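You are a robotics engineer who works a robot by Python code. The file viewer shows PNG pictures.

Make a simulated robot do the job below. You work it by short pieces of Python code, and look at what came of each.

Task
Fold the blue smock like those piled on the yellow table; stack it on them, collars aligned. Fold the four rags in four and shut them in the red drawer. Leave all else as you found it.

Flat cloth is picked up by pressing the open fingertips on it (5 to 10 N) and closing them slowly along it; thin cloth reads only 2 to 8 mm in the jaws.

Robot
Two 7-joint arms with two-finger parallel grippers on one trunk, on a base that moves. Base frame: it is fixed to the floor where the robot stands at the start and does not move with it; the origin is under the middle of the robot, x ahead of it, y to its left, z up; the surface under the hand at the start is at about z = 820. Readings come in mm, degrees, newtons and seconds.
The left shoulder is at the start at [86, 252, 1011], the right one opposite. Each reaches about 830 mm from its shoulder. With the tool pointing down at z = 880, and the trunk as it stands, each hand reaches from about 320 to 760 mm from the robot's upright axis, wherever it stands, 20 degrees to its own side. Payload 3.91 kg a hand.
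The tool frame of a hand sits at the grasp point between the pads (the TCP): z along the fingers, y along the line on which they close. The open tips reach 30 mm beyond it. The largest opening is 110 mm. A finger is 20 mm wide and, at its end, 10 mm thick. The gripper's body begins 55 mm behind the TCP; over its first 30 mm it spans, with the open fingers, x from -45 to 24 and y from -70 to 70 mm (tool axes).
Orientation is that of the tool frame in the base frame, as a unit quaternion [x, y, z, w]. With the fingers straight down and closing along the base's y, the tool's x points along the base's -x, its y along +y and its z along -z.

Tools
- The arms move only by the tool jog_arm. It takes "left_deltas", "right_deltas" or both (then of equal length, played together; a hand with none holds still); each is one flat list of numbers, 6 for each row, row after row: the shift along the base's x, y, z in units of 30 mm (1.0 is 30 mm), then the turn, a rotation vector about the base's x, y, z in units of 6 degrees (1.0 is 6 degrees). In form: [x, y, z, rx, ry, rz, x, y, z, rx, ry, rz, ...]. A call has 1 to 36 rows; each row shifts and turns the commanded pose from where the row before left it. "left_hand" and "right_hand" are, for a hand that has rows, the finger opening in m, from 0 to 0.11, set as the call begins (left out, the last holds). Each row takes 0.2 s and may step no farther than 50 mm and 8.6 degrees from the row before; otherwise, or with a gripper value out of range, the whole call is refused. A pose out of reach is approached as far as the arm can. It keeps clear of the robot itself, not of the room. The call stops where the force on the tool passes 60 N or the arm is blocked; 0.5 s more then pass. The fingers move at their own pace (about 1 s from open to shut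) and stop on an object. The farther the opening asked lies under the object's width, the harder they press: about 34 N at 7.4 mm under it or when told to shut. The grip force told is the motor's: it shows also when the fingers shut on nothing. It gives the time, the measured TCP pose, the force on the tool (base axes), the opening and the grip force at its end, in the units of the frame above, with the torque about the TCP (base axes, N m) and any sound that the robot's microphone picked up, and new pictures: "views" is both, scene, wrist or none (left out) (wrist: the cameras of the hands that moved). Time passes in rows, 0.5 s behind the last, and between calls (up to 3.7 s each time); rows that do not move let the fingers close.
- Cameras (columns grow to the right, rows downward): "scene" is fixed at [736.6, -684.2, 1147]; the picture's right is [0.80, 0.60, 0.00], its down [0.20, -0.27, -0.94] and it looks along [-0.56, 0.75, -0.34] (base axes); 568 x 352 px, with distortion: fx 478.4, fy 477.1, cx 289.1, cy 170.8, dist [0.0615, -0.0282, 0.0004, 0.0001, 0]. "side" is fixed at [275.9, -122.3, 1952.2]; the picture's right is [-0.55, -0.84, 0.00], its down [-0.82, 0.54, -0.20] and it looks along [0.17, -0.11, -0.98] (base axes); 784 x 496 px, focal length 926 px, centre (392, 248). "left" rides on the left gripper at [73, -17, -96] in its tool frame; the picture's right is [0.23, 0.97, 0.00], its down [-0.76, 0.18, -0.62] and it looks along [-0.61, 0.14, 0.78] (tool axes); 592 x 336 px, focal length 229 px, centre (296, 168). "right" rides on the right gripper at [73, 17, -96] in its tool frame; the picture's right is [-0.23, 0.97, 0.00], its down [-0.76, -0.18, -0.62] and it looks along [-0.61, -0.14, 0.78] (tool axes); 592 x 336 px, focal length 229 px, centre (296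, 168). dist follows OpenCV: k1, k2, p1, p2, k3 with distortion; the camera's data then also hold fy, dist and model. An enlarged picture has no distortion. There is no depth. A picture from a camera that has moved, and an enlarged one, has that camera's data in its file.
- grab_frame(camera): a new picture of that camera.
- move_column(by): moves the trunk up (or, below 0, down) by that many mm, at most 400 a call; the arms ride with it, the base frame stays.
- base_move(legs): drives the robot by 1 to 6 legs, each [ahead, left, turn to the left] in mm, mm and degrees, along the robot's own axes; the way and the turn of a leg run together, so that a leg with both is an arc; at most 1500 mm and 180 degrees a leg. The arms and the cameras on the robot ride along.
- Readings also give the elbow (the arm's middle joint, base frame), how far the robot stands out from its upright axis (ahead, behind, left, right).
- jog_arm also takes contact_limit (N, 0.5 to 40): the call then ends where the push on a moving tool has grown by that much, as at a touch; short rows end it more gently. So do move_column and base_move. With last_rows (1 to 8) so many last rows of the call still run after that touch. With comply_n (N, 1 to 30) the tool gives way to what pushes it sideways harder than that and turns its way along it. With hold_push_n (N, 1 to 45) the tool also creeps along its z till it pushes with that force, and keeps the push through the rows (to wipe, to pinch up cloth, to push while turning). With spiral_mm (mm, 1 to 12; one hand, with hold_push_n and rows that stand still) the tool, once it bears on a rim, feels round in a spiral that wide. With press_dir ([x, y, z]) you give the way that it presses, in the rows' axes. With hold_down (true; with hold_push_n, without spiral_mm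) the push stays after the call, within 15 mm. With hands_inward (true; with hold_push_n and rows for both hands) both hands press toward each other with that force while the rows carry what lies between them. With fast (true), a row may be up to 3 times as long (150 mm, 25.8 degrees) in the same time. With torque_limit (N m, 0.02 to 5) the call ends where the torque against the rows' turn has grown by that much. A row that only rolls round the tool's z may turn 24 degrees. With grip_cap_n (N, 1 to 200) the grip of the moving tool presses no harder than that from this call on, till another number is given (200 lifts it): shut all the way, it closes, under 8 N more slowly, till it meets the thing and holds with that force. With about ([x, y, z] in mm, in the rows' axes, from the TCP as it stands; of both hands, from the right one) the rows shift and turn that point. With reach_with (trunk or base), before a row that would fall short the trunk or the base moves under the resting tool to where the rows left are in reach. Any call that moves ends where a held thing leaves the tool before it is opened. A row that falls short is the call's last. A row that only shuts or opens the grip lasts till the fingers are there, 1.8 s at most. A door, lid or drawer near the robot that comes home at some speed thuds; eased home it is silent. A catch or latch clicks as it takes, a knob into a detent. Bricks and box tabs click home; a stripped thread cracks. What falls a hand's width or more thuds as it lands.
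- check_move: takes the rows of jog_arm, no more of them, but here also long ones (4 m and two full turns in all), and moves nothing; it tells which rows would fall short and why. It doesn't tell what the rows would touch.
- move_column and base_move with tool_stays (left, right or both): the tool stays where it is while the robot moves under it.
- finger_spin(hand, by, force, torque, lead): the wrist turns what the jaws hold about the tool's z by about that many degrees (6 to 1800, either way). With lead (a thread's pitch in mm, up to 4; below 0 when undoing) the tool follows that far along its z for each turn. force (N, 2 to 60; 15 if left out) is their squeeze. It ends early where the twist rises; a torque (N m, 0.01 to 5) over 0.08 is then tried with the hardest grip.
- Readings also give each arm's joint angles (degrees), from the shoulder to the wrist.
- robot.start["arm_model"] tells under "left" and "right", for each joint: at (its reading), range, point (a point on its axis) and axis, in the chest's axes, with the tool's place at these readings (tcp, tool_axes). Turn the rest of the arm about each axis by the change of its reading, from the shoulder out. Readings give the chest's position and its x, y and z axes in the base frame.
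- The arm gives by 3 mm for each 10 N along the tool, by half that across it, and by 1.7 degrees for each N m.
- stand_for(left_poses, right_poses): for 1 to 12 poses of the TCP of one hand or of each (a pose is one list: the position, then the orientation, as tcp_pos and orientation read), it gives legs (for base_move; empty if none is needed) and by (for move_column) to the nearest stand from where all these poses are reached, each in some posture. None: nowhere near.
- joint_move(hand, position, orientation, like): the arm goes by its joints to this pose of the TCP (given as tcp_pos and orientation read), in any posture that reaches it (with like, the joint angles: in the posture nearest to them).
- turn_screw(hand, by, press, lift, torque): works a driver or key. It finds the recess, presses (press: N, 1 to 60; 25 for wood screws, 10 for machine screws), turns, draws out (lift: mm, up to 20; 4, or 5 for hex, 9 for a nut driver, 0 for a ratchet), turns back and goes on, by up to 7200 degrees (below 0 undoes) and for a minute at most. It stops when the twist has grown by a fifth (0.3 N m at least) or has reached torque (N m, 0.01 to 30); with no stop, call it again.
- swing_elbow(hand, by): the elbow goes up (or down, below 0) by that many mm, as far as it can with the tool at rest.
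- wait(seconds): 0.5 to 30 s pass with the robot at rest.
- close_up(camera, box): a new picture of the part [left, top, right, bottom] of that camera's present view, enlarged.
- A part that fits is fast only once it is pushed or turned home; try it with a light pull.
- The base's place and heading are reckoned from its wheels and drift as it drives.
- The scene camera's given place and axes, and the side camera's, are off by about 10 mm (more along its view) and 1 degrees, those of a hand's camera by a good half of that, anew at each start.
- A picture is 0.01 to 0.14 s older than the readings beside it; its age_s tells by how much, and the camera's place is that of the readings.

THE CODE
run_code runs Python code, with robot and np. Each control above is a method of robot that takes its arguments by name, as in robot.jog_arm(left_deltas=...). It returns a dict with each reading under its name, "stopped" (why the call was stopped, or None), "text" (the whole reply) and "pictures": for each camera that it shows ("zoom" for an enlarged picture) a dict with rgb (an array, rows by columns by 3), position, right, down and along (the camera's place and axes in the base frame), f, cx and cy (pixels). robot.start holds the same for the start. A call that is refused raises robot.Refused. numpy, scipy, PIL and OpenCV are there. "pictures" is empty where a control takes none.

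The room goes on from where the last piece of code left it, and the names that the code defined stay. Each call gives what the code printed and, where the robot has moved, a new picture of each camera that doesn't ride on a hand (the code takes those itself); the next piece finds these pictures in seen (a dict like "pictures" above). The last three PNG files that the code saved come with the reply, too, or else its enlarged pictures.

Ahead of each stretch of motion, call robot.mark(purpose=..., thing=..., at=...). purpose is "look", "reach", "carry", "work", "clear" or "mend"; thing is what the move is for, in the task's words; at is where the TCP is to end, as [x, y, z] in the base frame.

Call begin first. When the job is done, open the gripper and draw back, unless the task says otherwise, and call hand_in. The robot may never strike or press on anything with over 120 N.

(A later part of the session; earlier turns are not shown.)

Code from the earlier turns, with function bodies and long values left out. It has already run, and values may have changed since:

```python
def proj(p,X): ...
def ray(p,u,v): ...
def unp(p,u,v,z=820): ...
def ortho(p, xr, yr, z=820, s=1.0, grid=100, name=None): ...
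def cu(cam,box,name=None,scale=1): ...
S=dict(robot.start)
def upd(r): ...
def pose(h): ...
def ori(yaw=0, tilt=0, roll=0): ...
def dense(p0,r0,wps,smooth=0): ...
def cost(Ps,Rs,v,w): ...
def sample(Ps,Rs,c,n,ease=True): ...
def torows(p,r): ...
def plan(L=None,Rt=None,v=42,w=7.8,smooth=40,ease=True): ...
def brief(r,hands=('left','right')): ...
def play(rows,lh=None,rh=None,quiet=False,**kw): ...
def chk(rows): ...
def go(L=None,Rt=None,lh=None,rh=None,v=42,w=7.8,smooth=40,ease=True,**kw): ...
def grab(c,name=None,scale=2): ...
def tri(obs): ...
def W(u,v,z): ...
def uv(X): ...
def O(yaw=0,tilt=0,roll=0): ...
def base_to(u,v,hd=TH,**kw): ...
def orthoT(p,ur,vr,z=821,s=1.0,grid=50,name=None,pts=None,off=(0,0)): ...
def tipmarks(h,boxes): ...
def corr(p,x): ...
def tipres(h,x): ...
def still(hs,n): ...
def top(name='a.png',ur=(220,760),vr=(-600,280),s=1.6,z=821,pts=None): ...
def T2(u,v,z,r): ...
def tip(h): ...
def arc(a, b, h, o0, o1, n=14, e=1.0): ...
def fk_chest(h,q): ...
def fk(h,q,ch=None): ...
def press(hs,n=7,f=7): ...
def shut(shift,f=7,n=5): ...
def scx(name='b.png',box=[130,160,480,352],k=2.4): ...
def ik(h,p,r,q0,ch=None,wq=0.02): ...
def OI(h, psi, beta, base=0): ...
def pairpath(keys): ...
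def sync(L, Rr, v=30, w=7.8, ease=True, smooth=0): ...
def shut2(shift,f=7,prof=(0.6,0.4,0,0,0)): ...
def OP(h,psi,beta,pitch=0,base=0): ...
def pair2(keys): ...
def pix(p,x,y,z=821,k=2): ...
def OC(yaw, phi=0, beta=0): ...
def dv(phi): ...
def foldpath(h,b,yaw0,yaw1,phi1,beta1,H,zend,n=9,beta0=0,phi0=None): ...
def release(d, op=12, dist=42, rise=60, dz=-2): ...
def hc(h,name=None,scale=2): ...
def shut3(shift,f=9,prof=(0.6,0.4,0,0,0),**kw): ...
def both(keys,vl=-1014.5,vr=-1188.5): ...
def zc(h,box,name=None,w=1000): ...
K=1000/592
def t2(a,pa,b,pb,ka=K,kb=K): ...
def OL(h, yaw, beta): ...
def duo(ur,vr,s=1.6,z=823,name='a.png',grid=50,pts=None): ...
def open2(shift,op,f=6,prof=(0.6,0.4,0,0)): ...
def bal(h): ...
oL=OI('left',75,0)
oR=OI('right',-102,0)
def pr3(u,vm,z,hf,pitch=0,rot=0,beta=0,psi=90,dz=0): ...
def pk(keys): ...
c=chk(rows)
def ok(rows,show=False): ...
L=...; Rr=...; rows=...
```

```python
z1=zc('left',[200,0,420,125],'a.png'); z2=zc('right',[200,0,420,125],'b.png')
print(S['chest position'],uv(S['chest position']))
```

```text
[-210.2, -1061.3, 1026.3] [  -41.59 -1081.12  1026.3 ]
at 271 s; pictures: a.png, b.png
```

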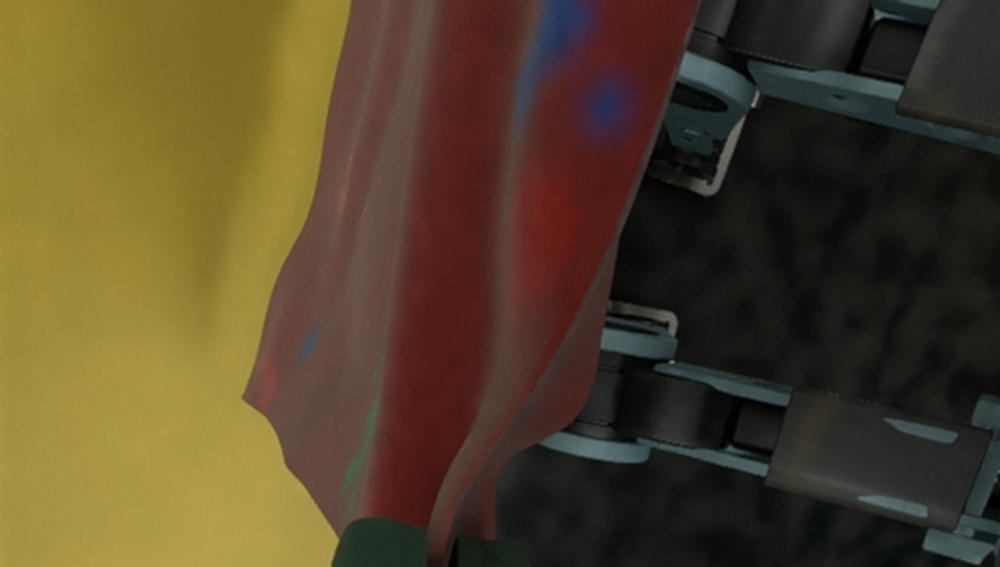

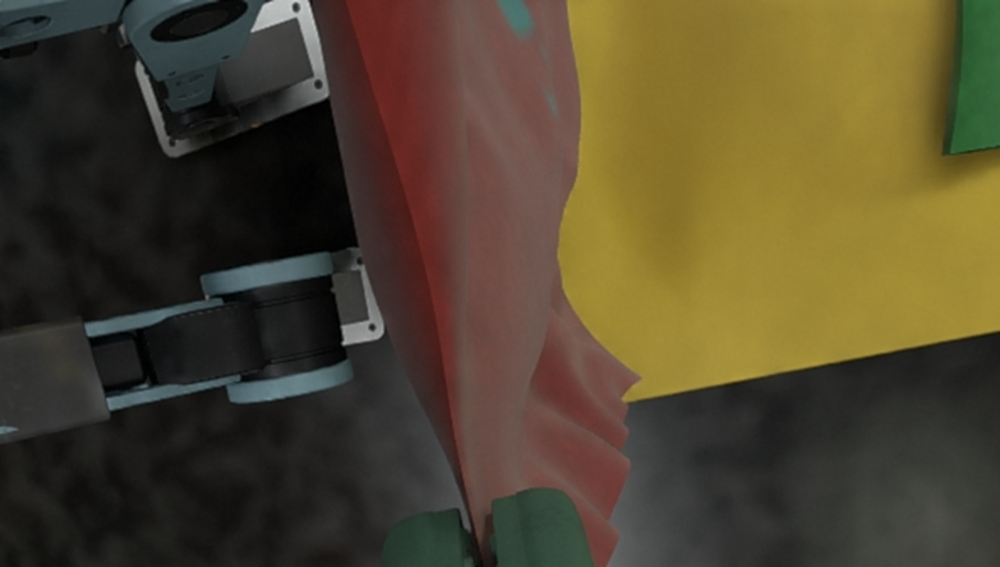

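```python
print(pix(z1,245,400,z=865,k=K),pix(z2,640,380,z=865,k=K))
vm=-1104
keys=[(225,vm,1062,111.5,-20,0,14),(184,vm,1025,111.5,-30,0,14),(186,vm,985,111.5,-30,0,14),(250,vm,962,111.5,-25,0,12),(320,vm,945,111.5,-20,0,10),(378,vm,935,111.5,-18,0,8)]
L,Rr=pk(keys); rows=sync(L,Rr,v=26)
if ok(rows):
    robot.mark(purpose='work',thing='lay the red rag\'s lower half on the table',at=[float(x) for x in L[-1][0]])
    play(rows); pl=hc('left','l.png'); pr=hc('right','r.png'); duo((190,440),(-1280,-940),s=1.9,z=821.5,pts=[tip('left'),tip('right')])
```

```text
[ 291.2  -980.11] [  288.19 -1228.97]
stopped: None t 273.9
  left [227.9, -1037.3, 962.6] F [0.0, -0.2, -0.2] w 2.3 g 34.1 J [140.9, 26.3, -91.1, 87.1, -56.3, 97.8, -24.8] elb [161.1, -744.1, 1099.0]
  right [192.2, -1264.8, 963.6] F [1.4, 0.0, 0.4] w 2.8 g 7.6 J [140.5, 32.4, -90.4, 89.6, -57.1, 100.2, -27.5] elb [25.0, -1509.1, 1094.1]
  | left joints allow a turn about the tool's z of: [150.0, -220.0] | right joints allow a turn about the tool's z of: [220.0, -150.0]
at 274 s; pictures: scene, side, l.png, r.png, a.png
```

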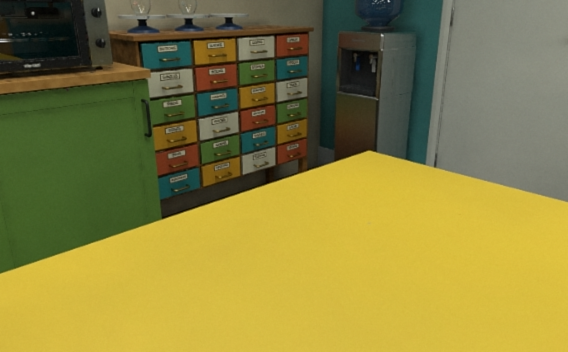

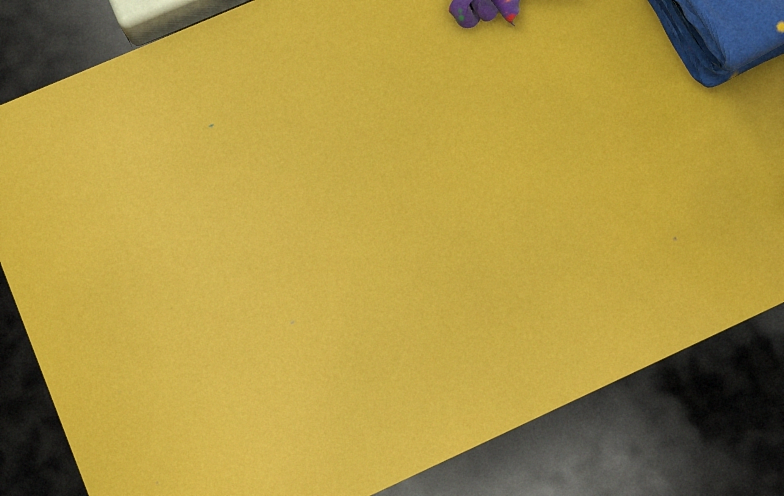

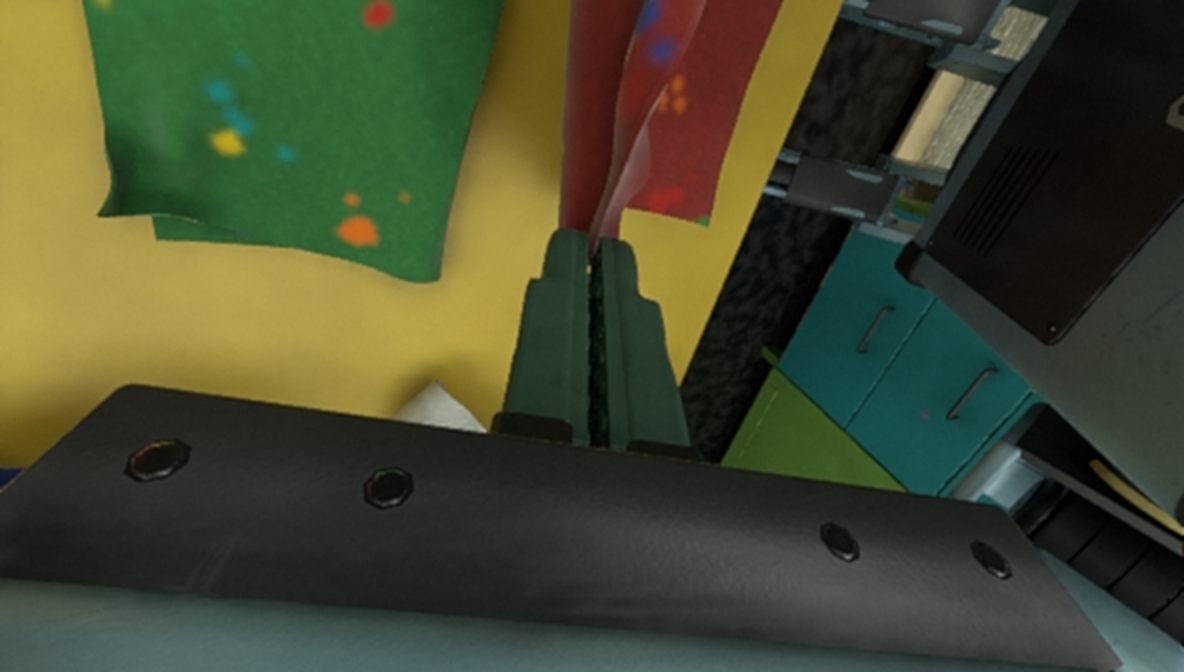

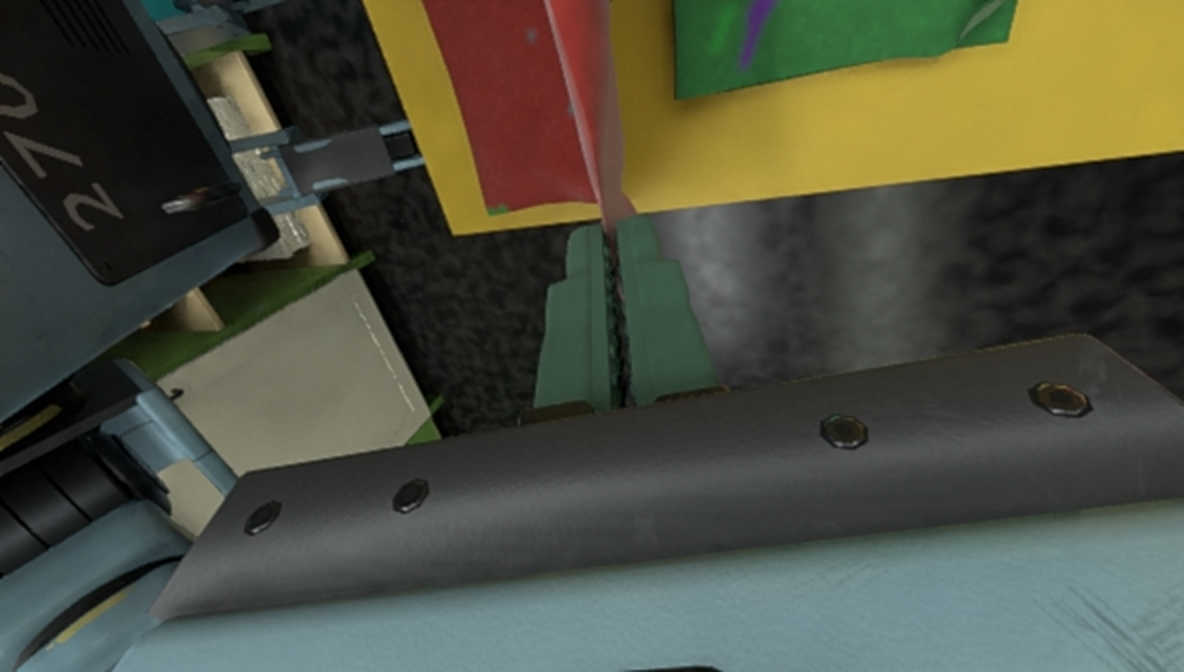

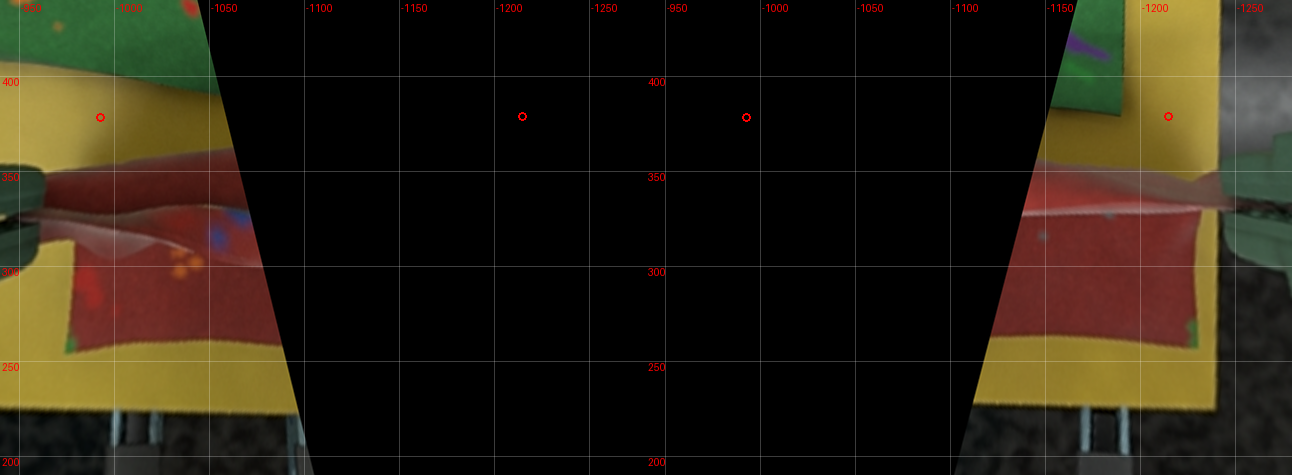

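```python
print(pix(pl,708,225),pix(pr,487,215))
keys=[(362,-1102,918,112,-12,0,7),(335,-1099,890,113,-5,0,4),(311,-1097,858,114,0,-0.5,1),(302,-1097,836,114,0,1,0)]
L,Rr=pk(keys); rows=sync(L,Rr,v=18)
if ok(rows):
    robot.mark(purpose='work',thing='fold the red rag in half',at=[float(x) for x in L[-1][0]])
    play(rows); pl=hc('left','l.png'); pr=hc('right','r.png'); duo((190,440),(-1280,-940),s=1.9,z=821.5,pts=[tip('left'),tip('right')])
    print(tip('left'),tip('right'))
```

```text
[ 254.34 -974.91] [  255.48 -1229.61]
stopped: None t 276.4
  left [142.7, -1018.6, 866.2] F [-0.1, -0.6, -0.1] w 2.3 g 34.0 J [140.9, 31.9, -99.5, 122.3, -78.8, 82.0, -0.2] elb [153.8, -711.9, 1092.9]
  right [110.4, -1243.8, 866.4] F [0.4, 0.5, -0.3] w 2.8 g 7.6 J [139.3, 37.9, -98.0, 124.3, -80.2, 84.2, -6.1] elb [6.9, -1535.0, 1080.8]
  | left joints allow a turn about the tool's z of: [170.0, -180.0] | right joints allow a turn about the tool's z of: [180.0, -160.0]
[ 300.21 -983.83  836.2 ] [  303.73 -1211.08   836.4 ]
at 276 s; pictures: scene, side, l.png, r.png, a.png
```

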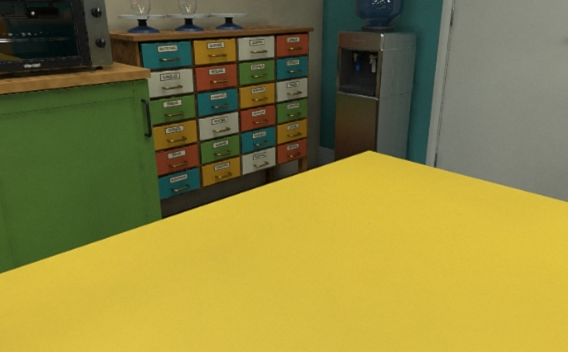

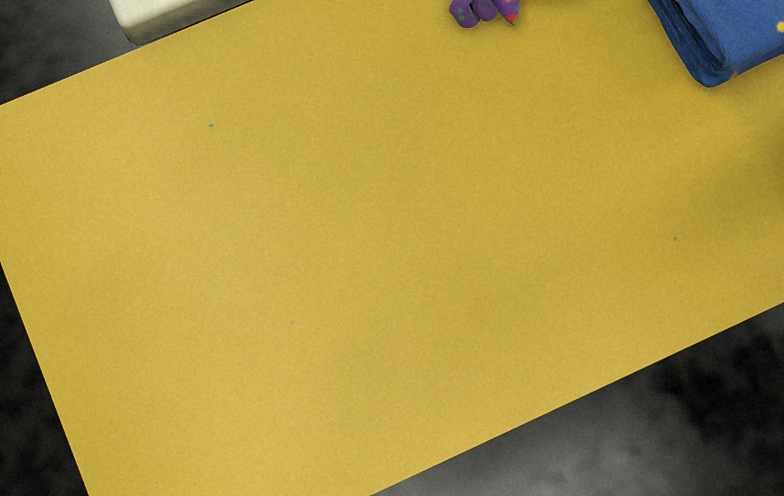

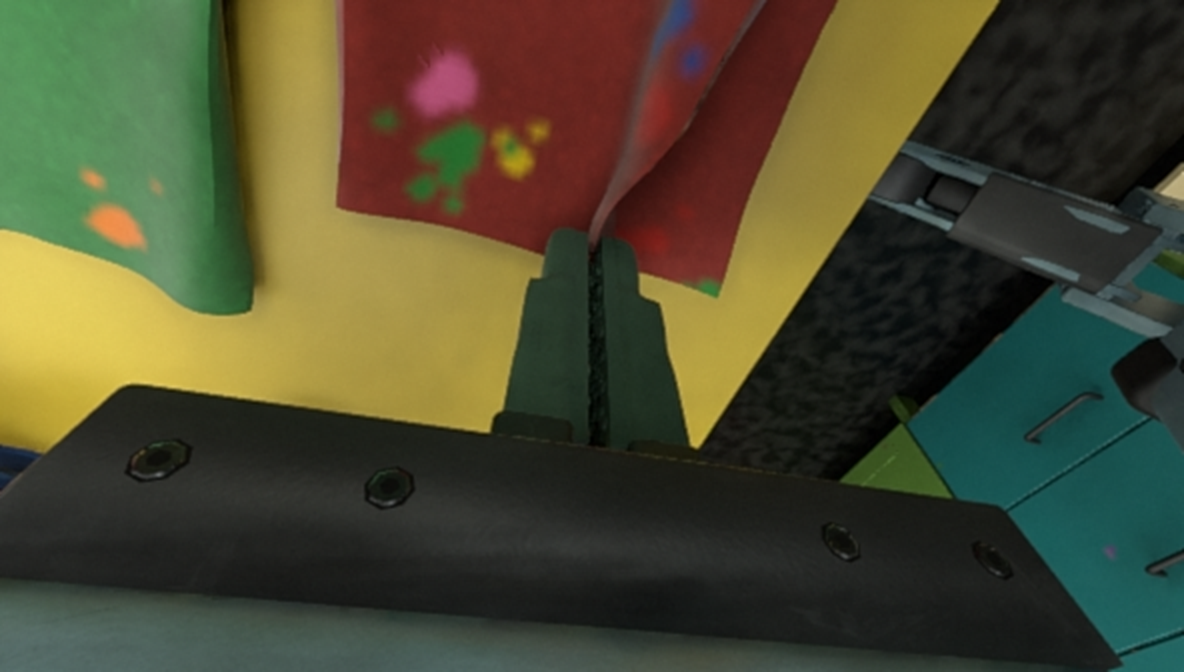

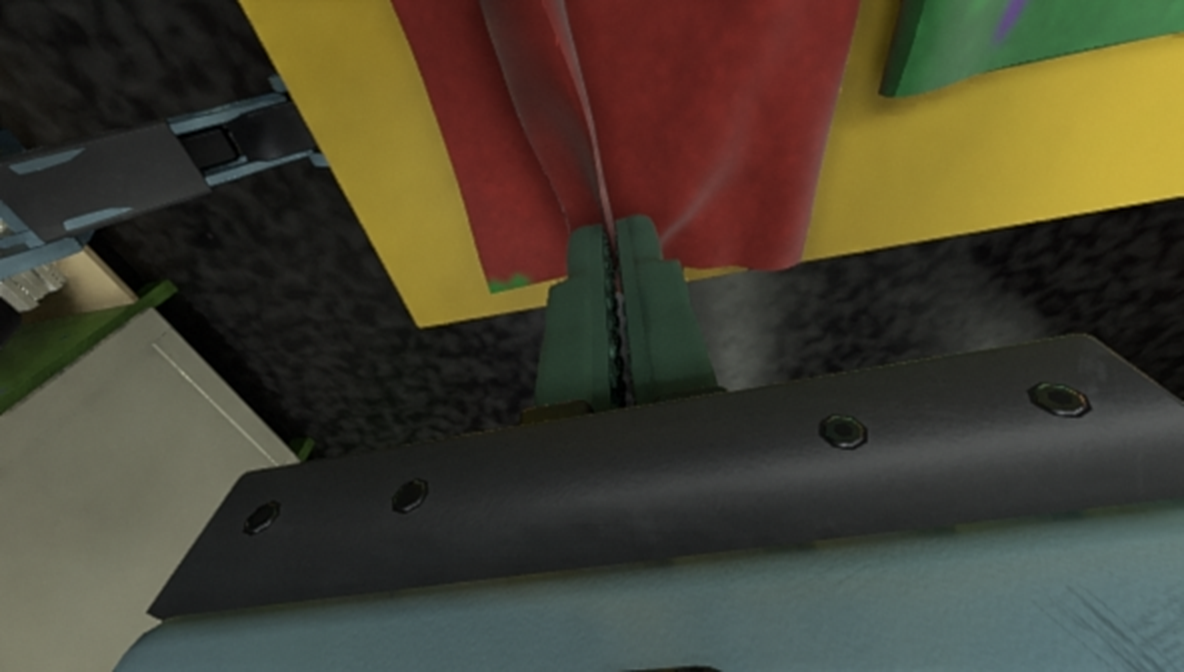

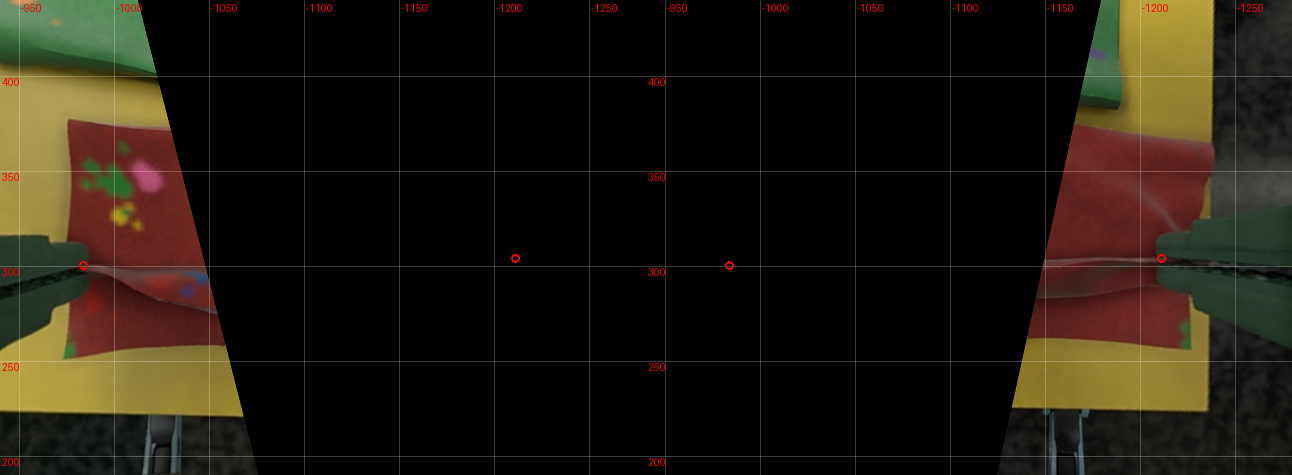

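```python
oL=OI('left',91,0); oR=OI('right',-89,0)
go([T2(297,-982,824,oL)],[T2(301,-1209,824,oR)],v=10,quiet=True)
press(['left','right'],4,6)
open2({'left':(-15,0),'right':(-15,0)},36,6)
robot.mark(purpose='reach',thing='red rag, middle of the strip, to slide its end over the table\'s edge',at=[float(x) for x in T2(310,-1150,826,oL)[0]])
a=tip('left'); b=tip('right')
oC=OC(0,-90,85)
rows=plan([T2(a[0],a[1],862,oL),T2(305,-1080,885,OI('left',90,0)),T2(310,-1150,870,OI('left',90,0))],
          [T2(b[0],b[1]-3,865,oR),T2(295,-1290,890,OC(-55,-90,35)),T2(308,-1335,860,OC(-15,-90,65)),T2(311,-1335,835,OC(0,-90,80))],v=30,w=8.3,smooth=25)
if ok(rows):
    play(rows,lh=36,rh=44)
pl=hc('left','l.png'); pr=hc('right','r.png'); duo((190,440),(-1280,-940),s=1.9,z=822,pts=[tip('left'),tip('right')])
```

```text
stopped: None t 278.5
  left [139.7, -1015.8, 852.6] F [0.5, -1.4, 4.5] w 2.3 g 33.5 J [139.6, 32.1, -100.5, 123.4, -81.0, 81.2, 0.3] elb [154.9, -710.9, 1085.0]
  right [108.6, -1239.9, 854.4] F [1.7, 2.7, 3.0] w 2.8 g 7.8 J [138.0, 37.2, -98.7, 124.6, -81.7, 83.4, -5.1] elb [11.0, -1532.1, 1074.9]
  | left joints allow a turn about the tool's z of: [170.0, -180.0] | right joints allow a turn about the tool's z of: [180.0, -160.0]
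stopped: None t 279.8
  left [125.5, -1013.4, 851.7] F [0.3, -0.3, 0.6] w 36.2 g 0.0 J [139.7, 32.4, -100.2, 126.2, -81.3, 81.0, 3.0] elb [155.0, -709.1, 1086.0]
  right [93.5, -1238.7, 851.0] F [0.6, -0.4, 4.8] w 35.8 g 0.0 J [137.7, 37.8, -98.6, 127.7, -82.4, 83.1, -2.5] elb [9.0, -1534.9, 1073.1]
  | left joints allow a turn about the tool's z of: [170.0, -180.0] | right joints allow a turn about the tool's z of: [180.0, -170.0]
stopped: None t 284.9
  left [125.6, -1184.5, 899.6] F [-0.2, -0.1, 0.0] w 36.2 g 0.0 J [142.0, 2.8, -94.4, 96.9, -73.6, 84.8, 3.1] elb [160.1, -879.0, 1110.0]
  right [94.6, -1397.0, 838.3] F [0.1, 2.1, -0.6] w 43.9 g 0.1 J [37.0, 53.5, 0.9, 107.8, -47.8, 78.8, -164.4] elb [-240.0, -1582.9, 817.9]
  | left joints allow a turn about the tool's z of: [170.0, -180.0] | right joints allow a turn about the tool's z of: [360.0, -20.0]
at 285 s; pictures: scene, side, l.png, r.png, a.png
```

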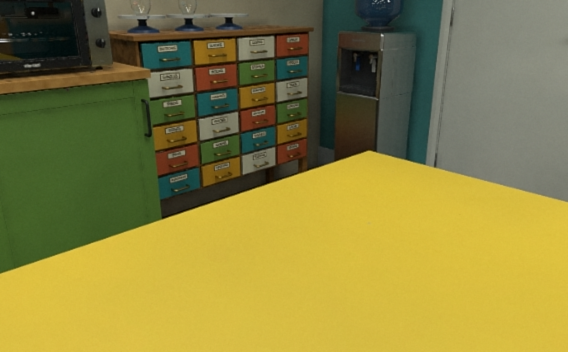

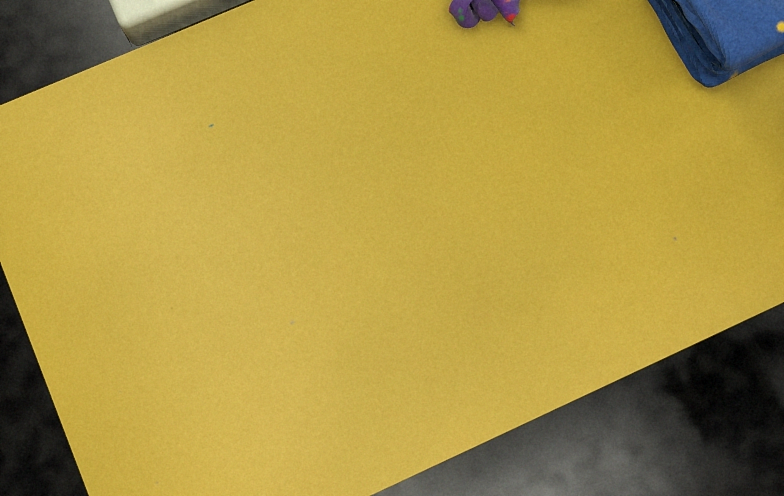

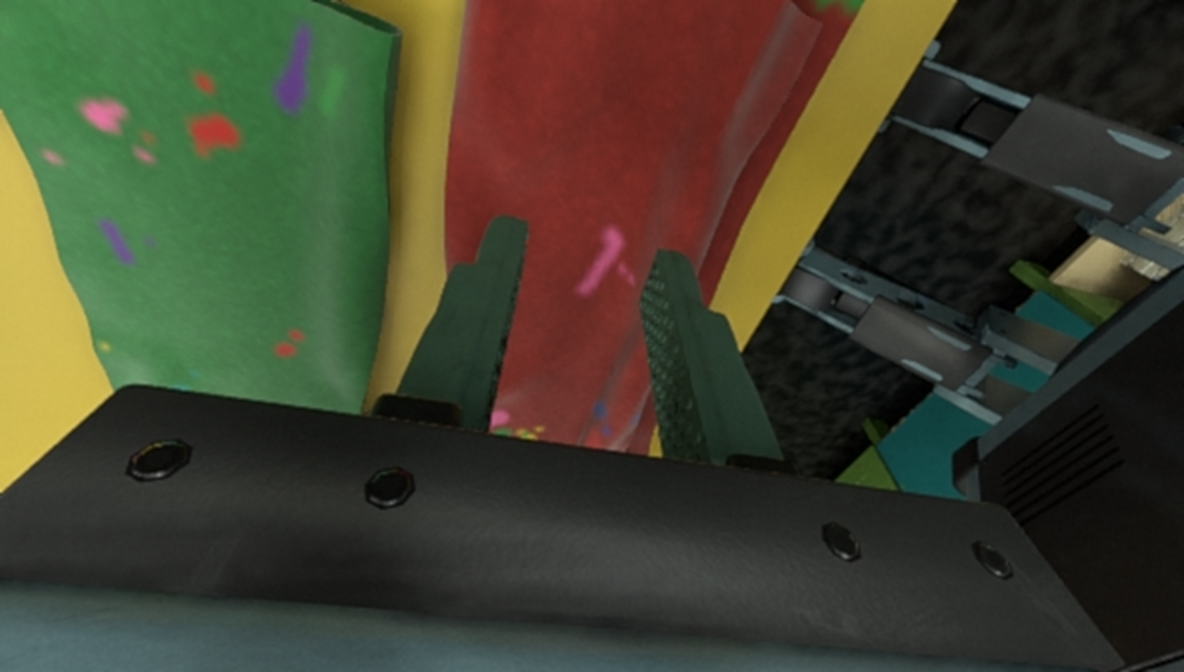

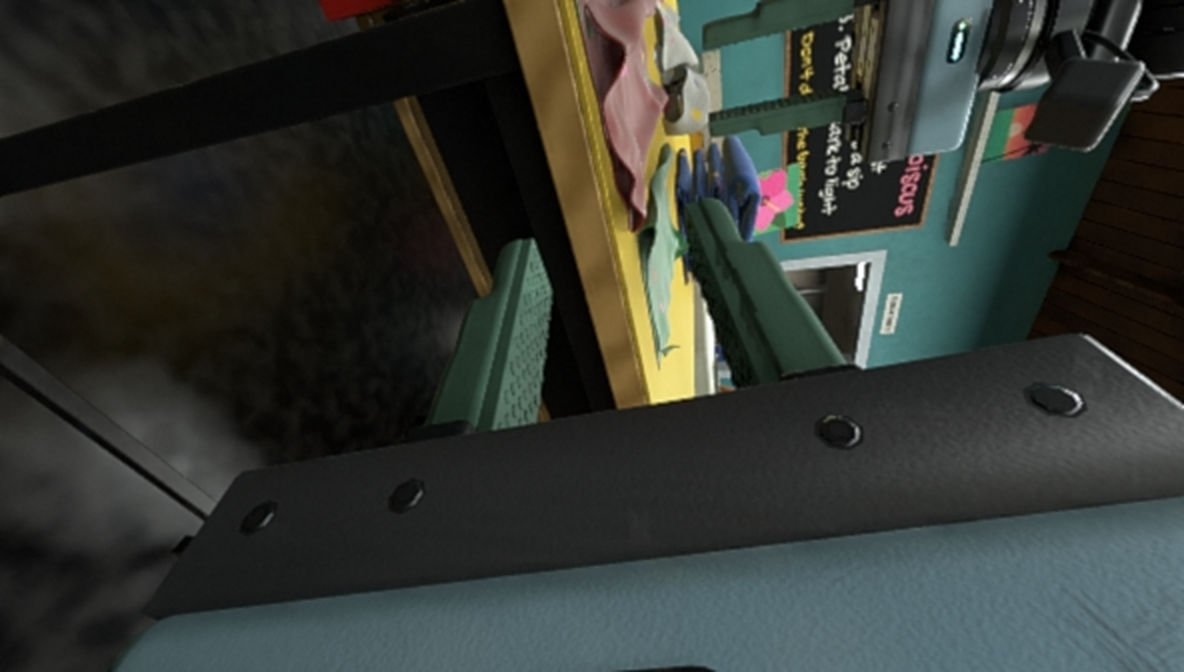

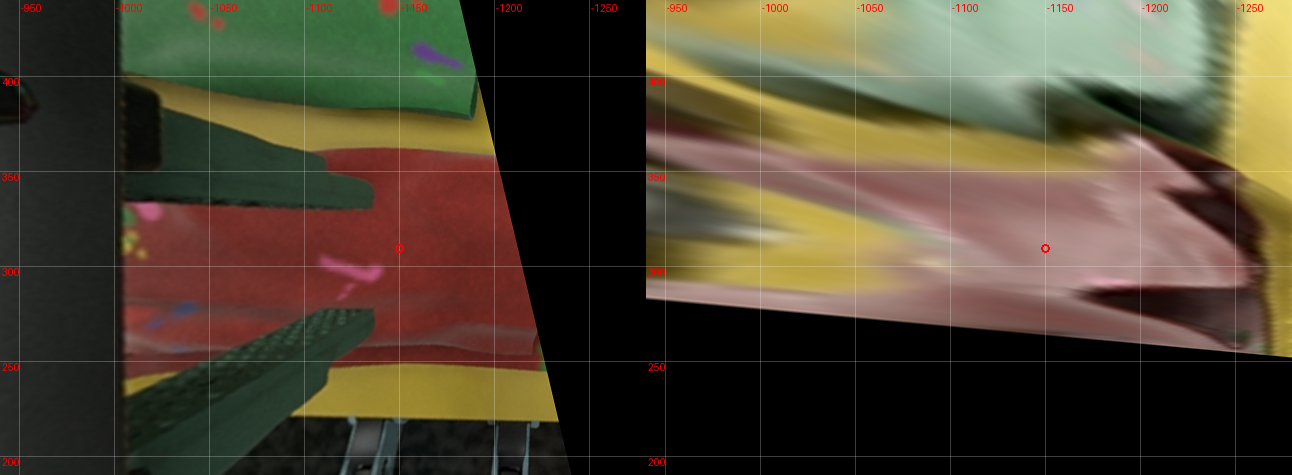

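```python
z2=zc('right',[240,0,400,125],'b.png'); z1=zc('left',[300,0,460,90],'a.png')
print(tip('right'), [pix(pl,x,y) for x,y in((862,10),(790,5),(465,5))])
```

```text
[  312.08 -1335.47   833.05] [array([  243.65, -1225.39]), array([  265.12, -1221.56]), array([  358.88, -1199.4 ])]
at 285 s; pictures: b.png, a.png
```

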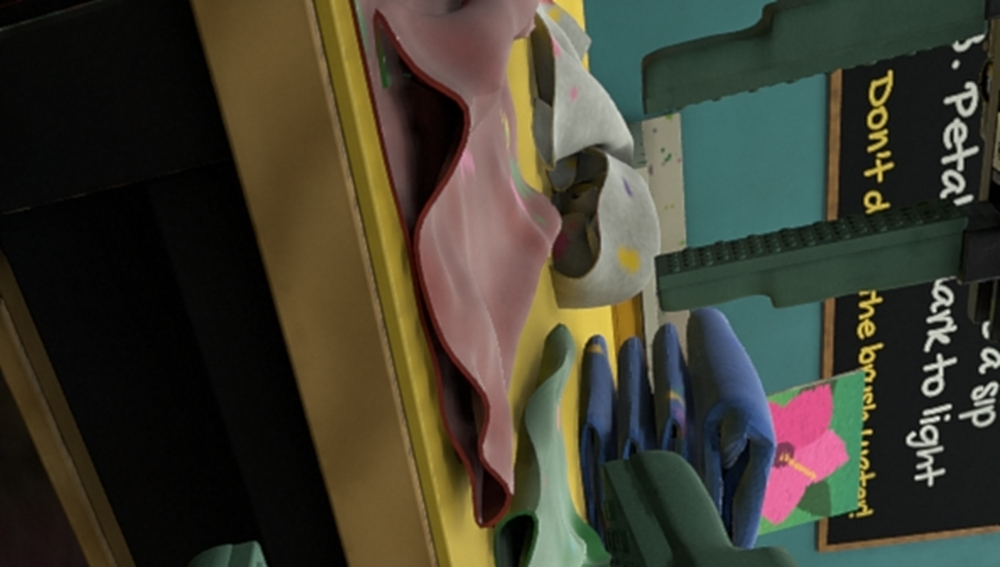

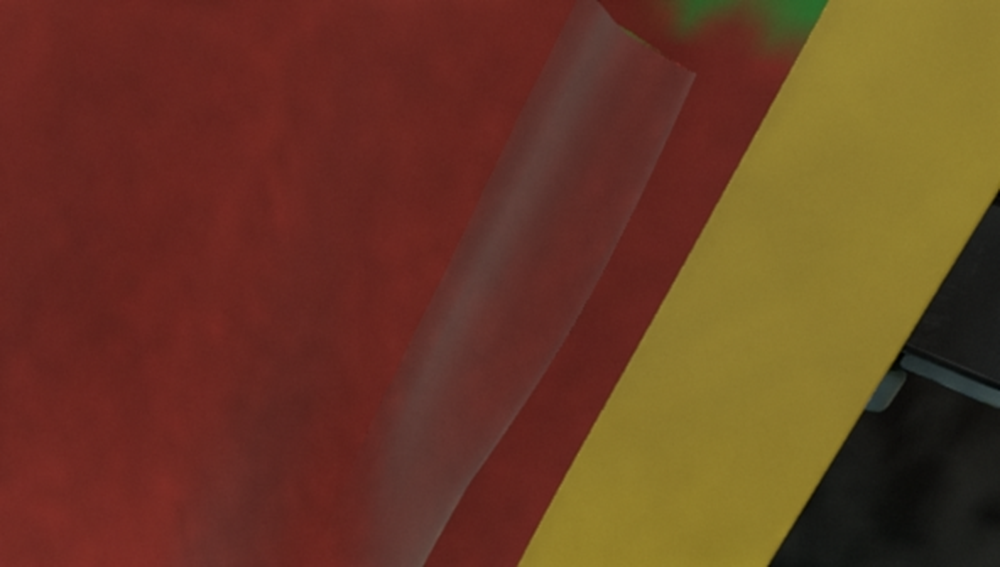

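```python
oL=OI('left',90,0)
robot.mark(purpose='work',thing='slide the red strip\'s end over the table\'s edge',at=[float(x) for x in T2(306,-1197,822,oL)[0]])
go([T2(306,-1150,824,oL)],v=18,quiet=True)
press(['left'],6,6); z=tip('left')[2]
play(sync([T2(306,-1197,z,oL)],None,v=12),hold_push_n=6)
def flip(u0,u1,v0,v1,z0=820,z1=838,b0=82,b1=-42,H=100,n=10,t0=0,t1=1):
    out=[]
    for t in np.linspace(t0,t1,n+1)[1:]:
        s=(1-np.cos(np.pi*t))/2
        out.append(T2(u0+(u1-u0)*s,v0+(v1-v0)*s,z0+(z1-z0)*s+H*max(np.sin(np.pi*t),0),OC(0,-90,b0+(b1-b0)*t)))
    return out
pl=hc('left','l.png'); pr=hc('right','r.png')
print(tip('left'))
```

```text
stopped: None t 287.4
  left [122.3, -1183.9, 850.4] F [0.1, 0.3, 6.0] w 36.2 g 0.1 J [137.6, 2.4, -98.1, 98.8, -78.4, 80.9, 4.4] elb [166.0, -882.2, 1084.0]
  | left joints allow a turn about the tool's z of: [170.0, -180.0]
stopped: None t 288.8
  left [115.4, -1230.1, 850.5] F [0.5, 1.6, 6.4] w 36.2 g 0.2 J [136.7, -5.6, -97.3, 89.6, -77.9, 82.0, 3.4] elb [153.9, -927.0, 1077.8]
  | left joints allow a turn about the tool's z of: [170.0, -170.0]
[  306.36 -1196.78   820.5 ]
at 289 s; pictures: scene, side, l.png, r.png
```

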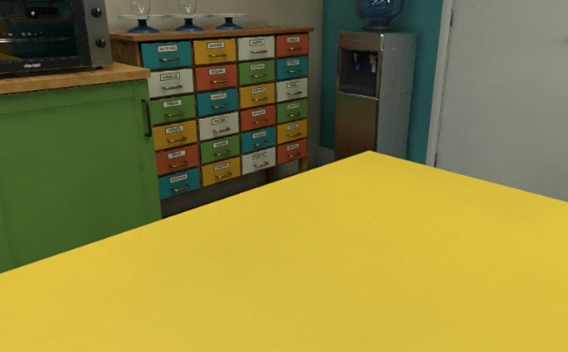

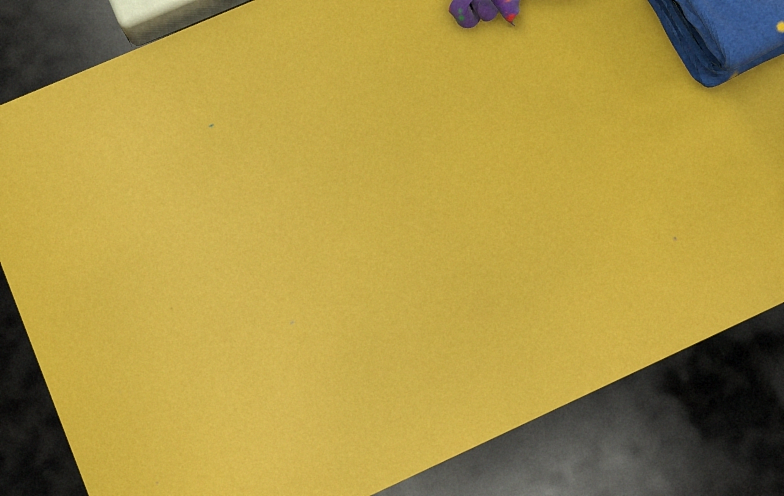

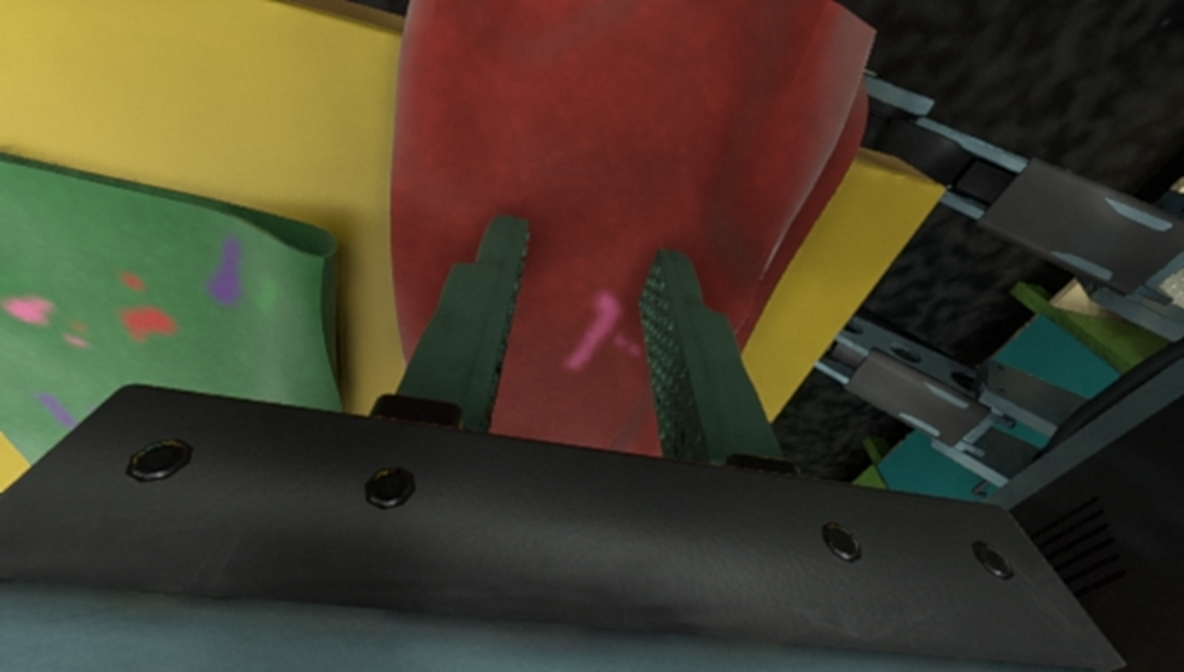

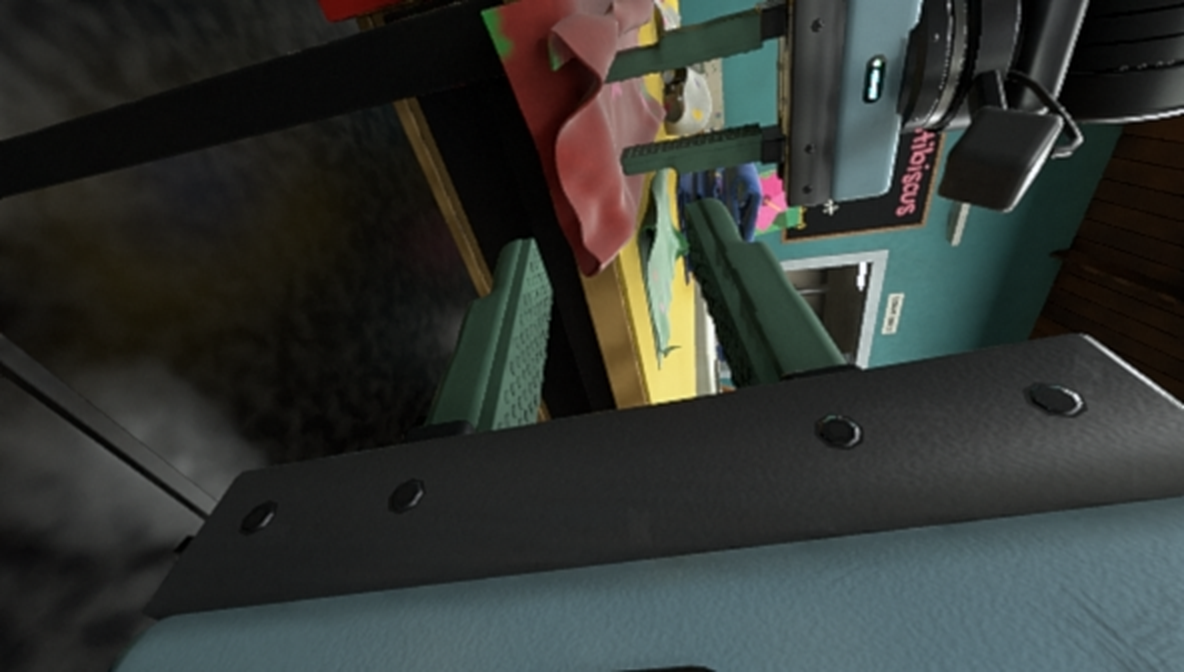

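```python
def onv(p,x,y,v,k=2):
    d=ray(p,x/k,y/k); o=uv(p['position']); dd=uv(d); t=(v-o[1])/dd[1]; return (o+t*dd).round(1)
for xy in((483,11),(500,55),(530,130),(550,185),(590,275),(553,65),(556,150)): print(xy,onv(pr,*xy,-1268))
print('table edge top',onv(pr,642,390,-1238),onv(pr,615,400,-1238))
wp=[T2(300,-1300,818,OC(0,-90,81)),T2(300,-1248,818,OC(0,-90,82))]+flip(300,300,-1248,-1046)
rows=sync(None,wp,v=22); print(len(rows['right']))
ok(rows,True)
```

```text
(483, 11) [  248.5 -1268.    789.5]
(500, 55) [  262.4 -1268.    790.6]
(530, 130) [  290.  -1268.    793.2]
(550, 185) [  313.6 -1268.    794.5]
(590, 275) [  361.4 -1268.    800.9]
(553, 65) [  269.8 -1268.    809.4]
(556, 150) [  299.6 -1268.    801.5]
table edge top [  477.8 -1238.    804.5] [  487.2 -1238.    783.1]
23
right hand would fall short: row 11, 12, 13, 14, 15, 16, 17, 18, 19, 20, 21, 22, 23 (row 11: the arm would meet the other arm; short by 21.0 mm and 7.0 degrees; no clear posture reaches the last pose from here; it does with the base -212.0 mm ahead and 212.0 to the left; with reach_with the robot looks for a place from which the rows are in reach)
at 289 s; pictures: scene, side
```

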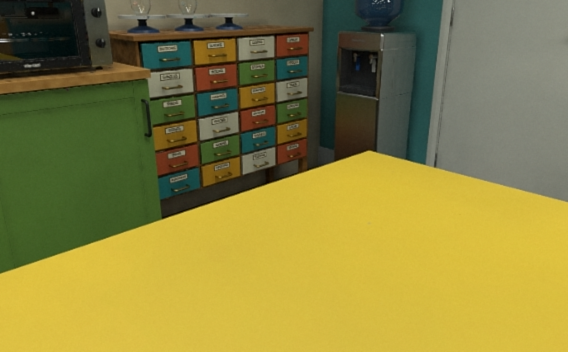

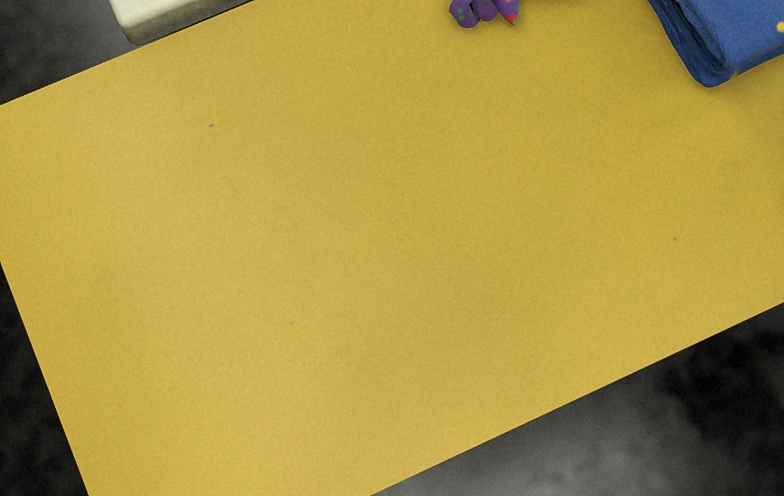

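```python
z2=zc('right',[230,0,380,205],'b.png',w=1184)
for vv in(-1236,-1242):
    pts=np.array([W(u,vv,z) for u in (300,400,480) for z in (820,795)])
    print(vv,(proj(z2,pts)*2).round())
wpL=[T2(306,-1195,860,oL),T2(310,-1050,930,OC(45,90,10)),T2(300,-800,990,OC(0,90,25))]
A=sync(None,wp,v=22); B=plan(wpL,None,v=45)
n=len(A['right']); Lr=np.zeros((n,6)); k=len(B['left']); Lr[3:3+k]=B['left']; print(n,k)
ok({'left':Lr,'right':A['right']},True)
```

```text
-1236 [[592. 195.]
 [508. 212.]
 [651. 486.]
 [584. 492.]
 [682. 638.]
 [624. 640.]]
-1242 [[589. 201.]
 [503. 219.]
 [650. 496.]
 [581. 502.]
 [681. 649.]
 [623. 651.]]
23 14
right hand would fall short: row 22, 23 (row 22: the arm would meet the robot's body; short by 21.0 mm and 7.0 degrees; no clear posture reaches the last pose from here; it does with the base -212.0 mm ahead and 212.0 to the left; with reach_with the robot looks for a place from which the rows are in reach)
at 289 s; pictures: scene, side, b.png
```

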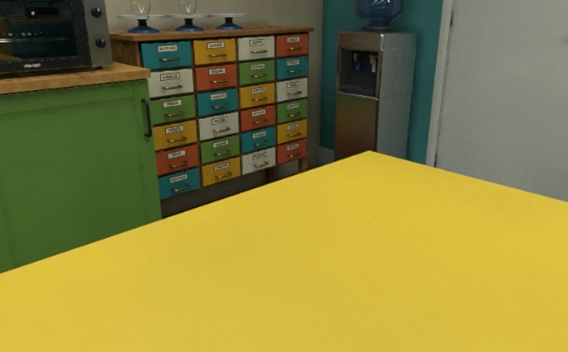

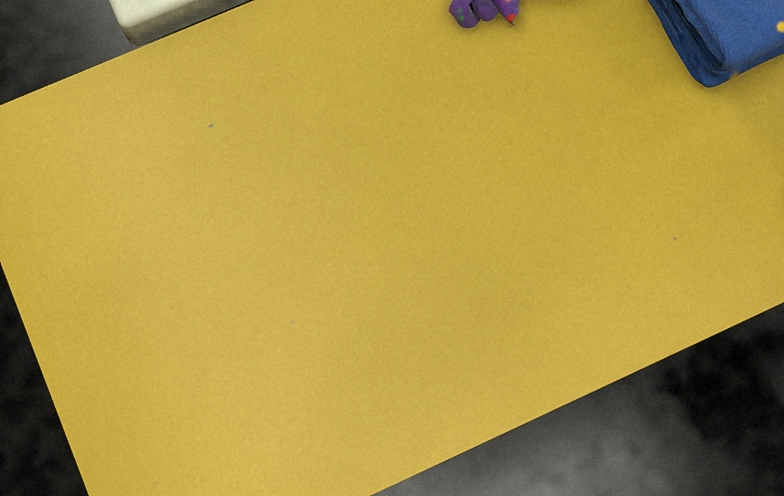

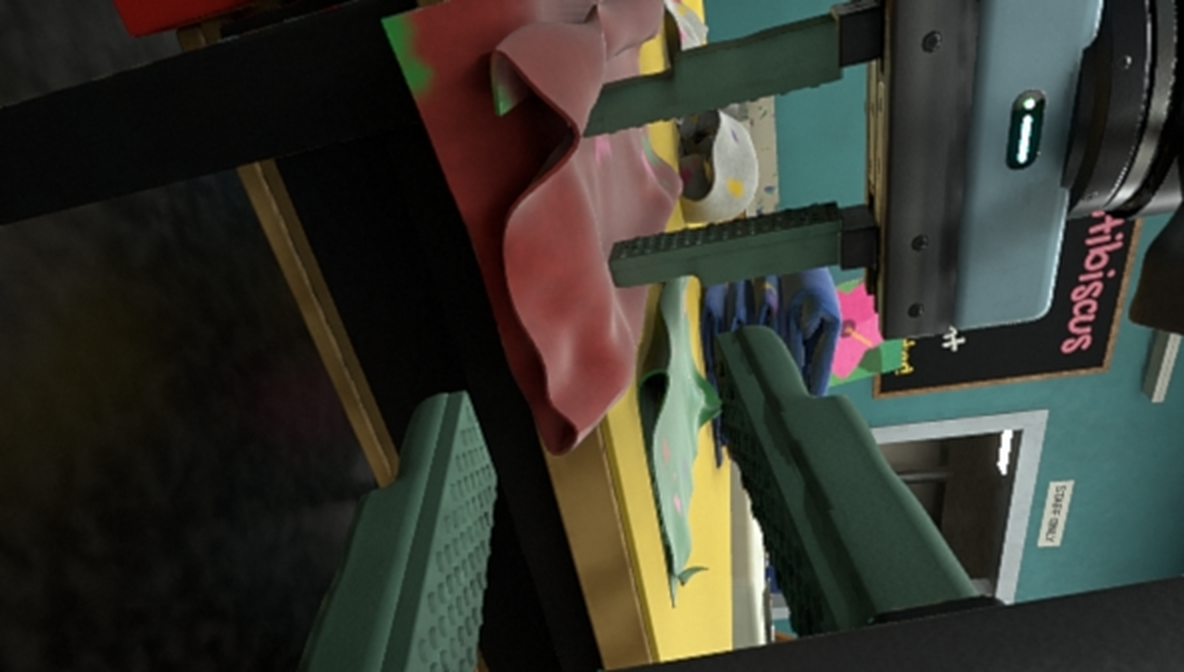

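```python
print((proj(z2,np.array([W(306-23,-1207,820.5),W(306+23,-1207,820.5)]))*2).round())
robot.mark(purpose='reach',thing='red rag, overhanging end of the strip',at=[float(x) for x in T2(300,-1248,812,OC(0,-90,84))[0]])
rows=sync(None,[T2(302,-1310,814,OC(0,-90,83)),T2(300,-1283,812,OC(0,-90,84))],v=16)
if ok(rows):
    play(rows,rh=58); pr=hc('right','r.png'); print(tip('right'))
    z2=zc('right',[220,20,400,180],'b.png',w=1184)
```

```text
[[596. 103.]
 [625. 260.]]
stopped: None t 290.7
  right [89.9, -1343.4, 815.1] F [0.2, 2.3, -0.5] w 57.8 g 0.1 J [34.5, 44.5, -0.8, 112.2, -53.5, 75.6, -163.2] elb [-243.1, -1547.0, 776.1]
  | right joints allow a turn about the tool's z of: [360.0, -20.0]
[  299.04 -1282.95   812.12]
at 291 s; pictures: scene, side, r.png, b.png
```

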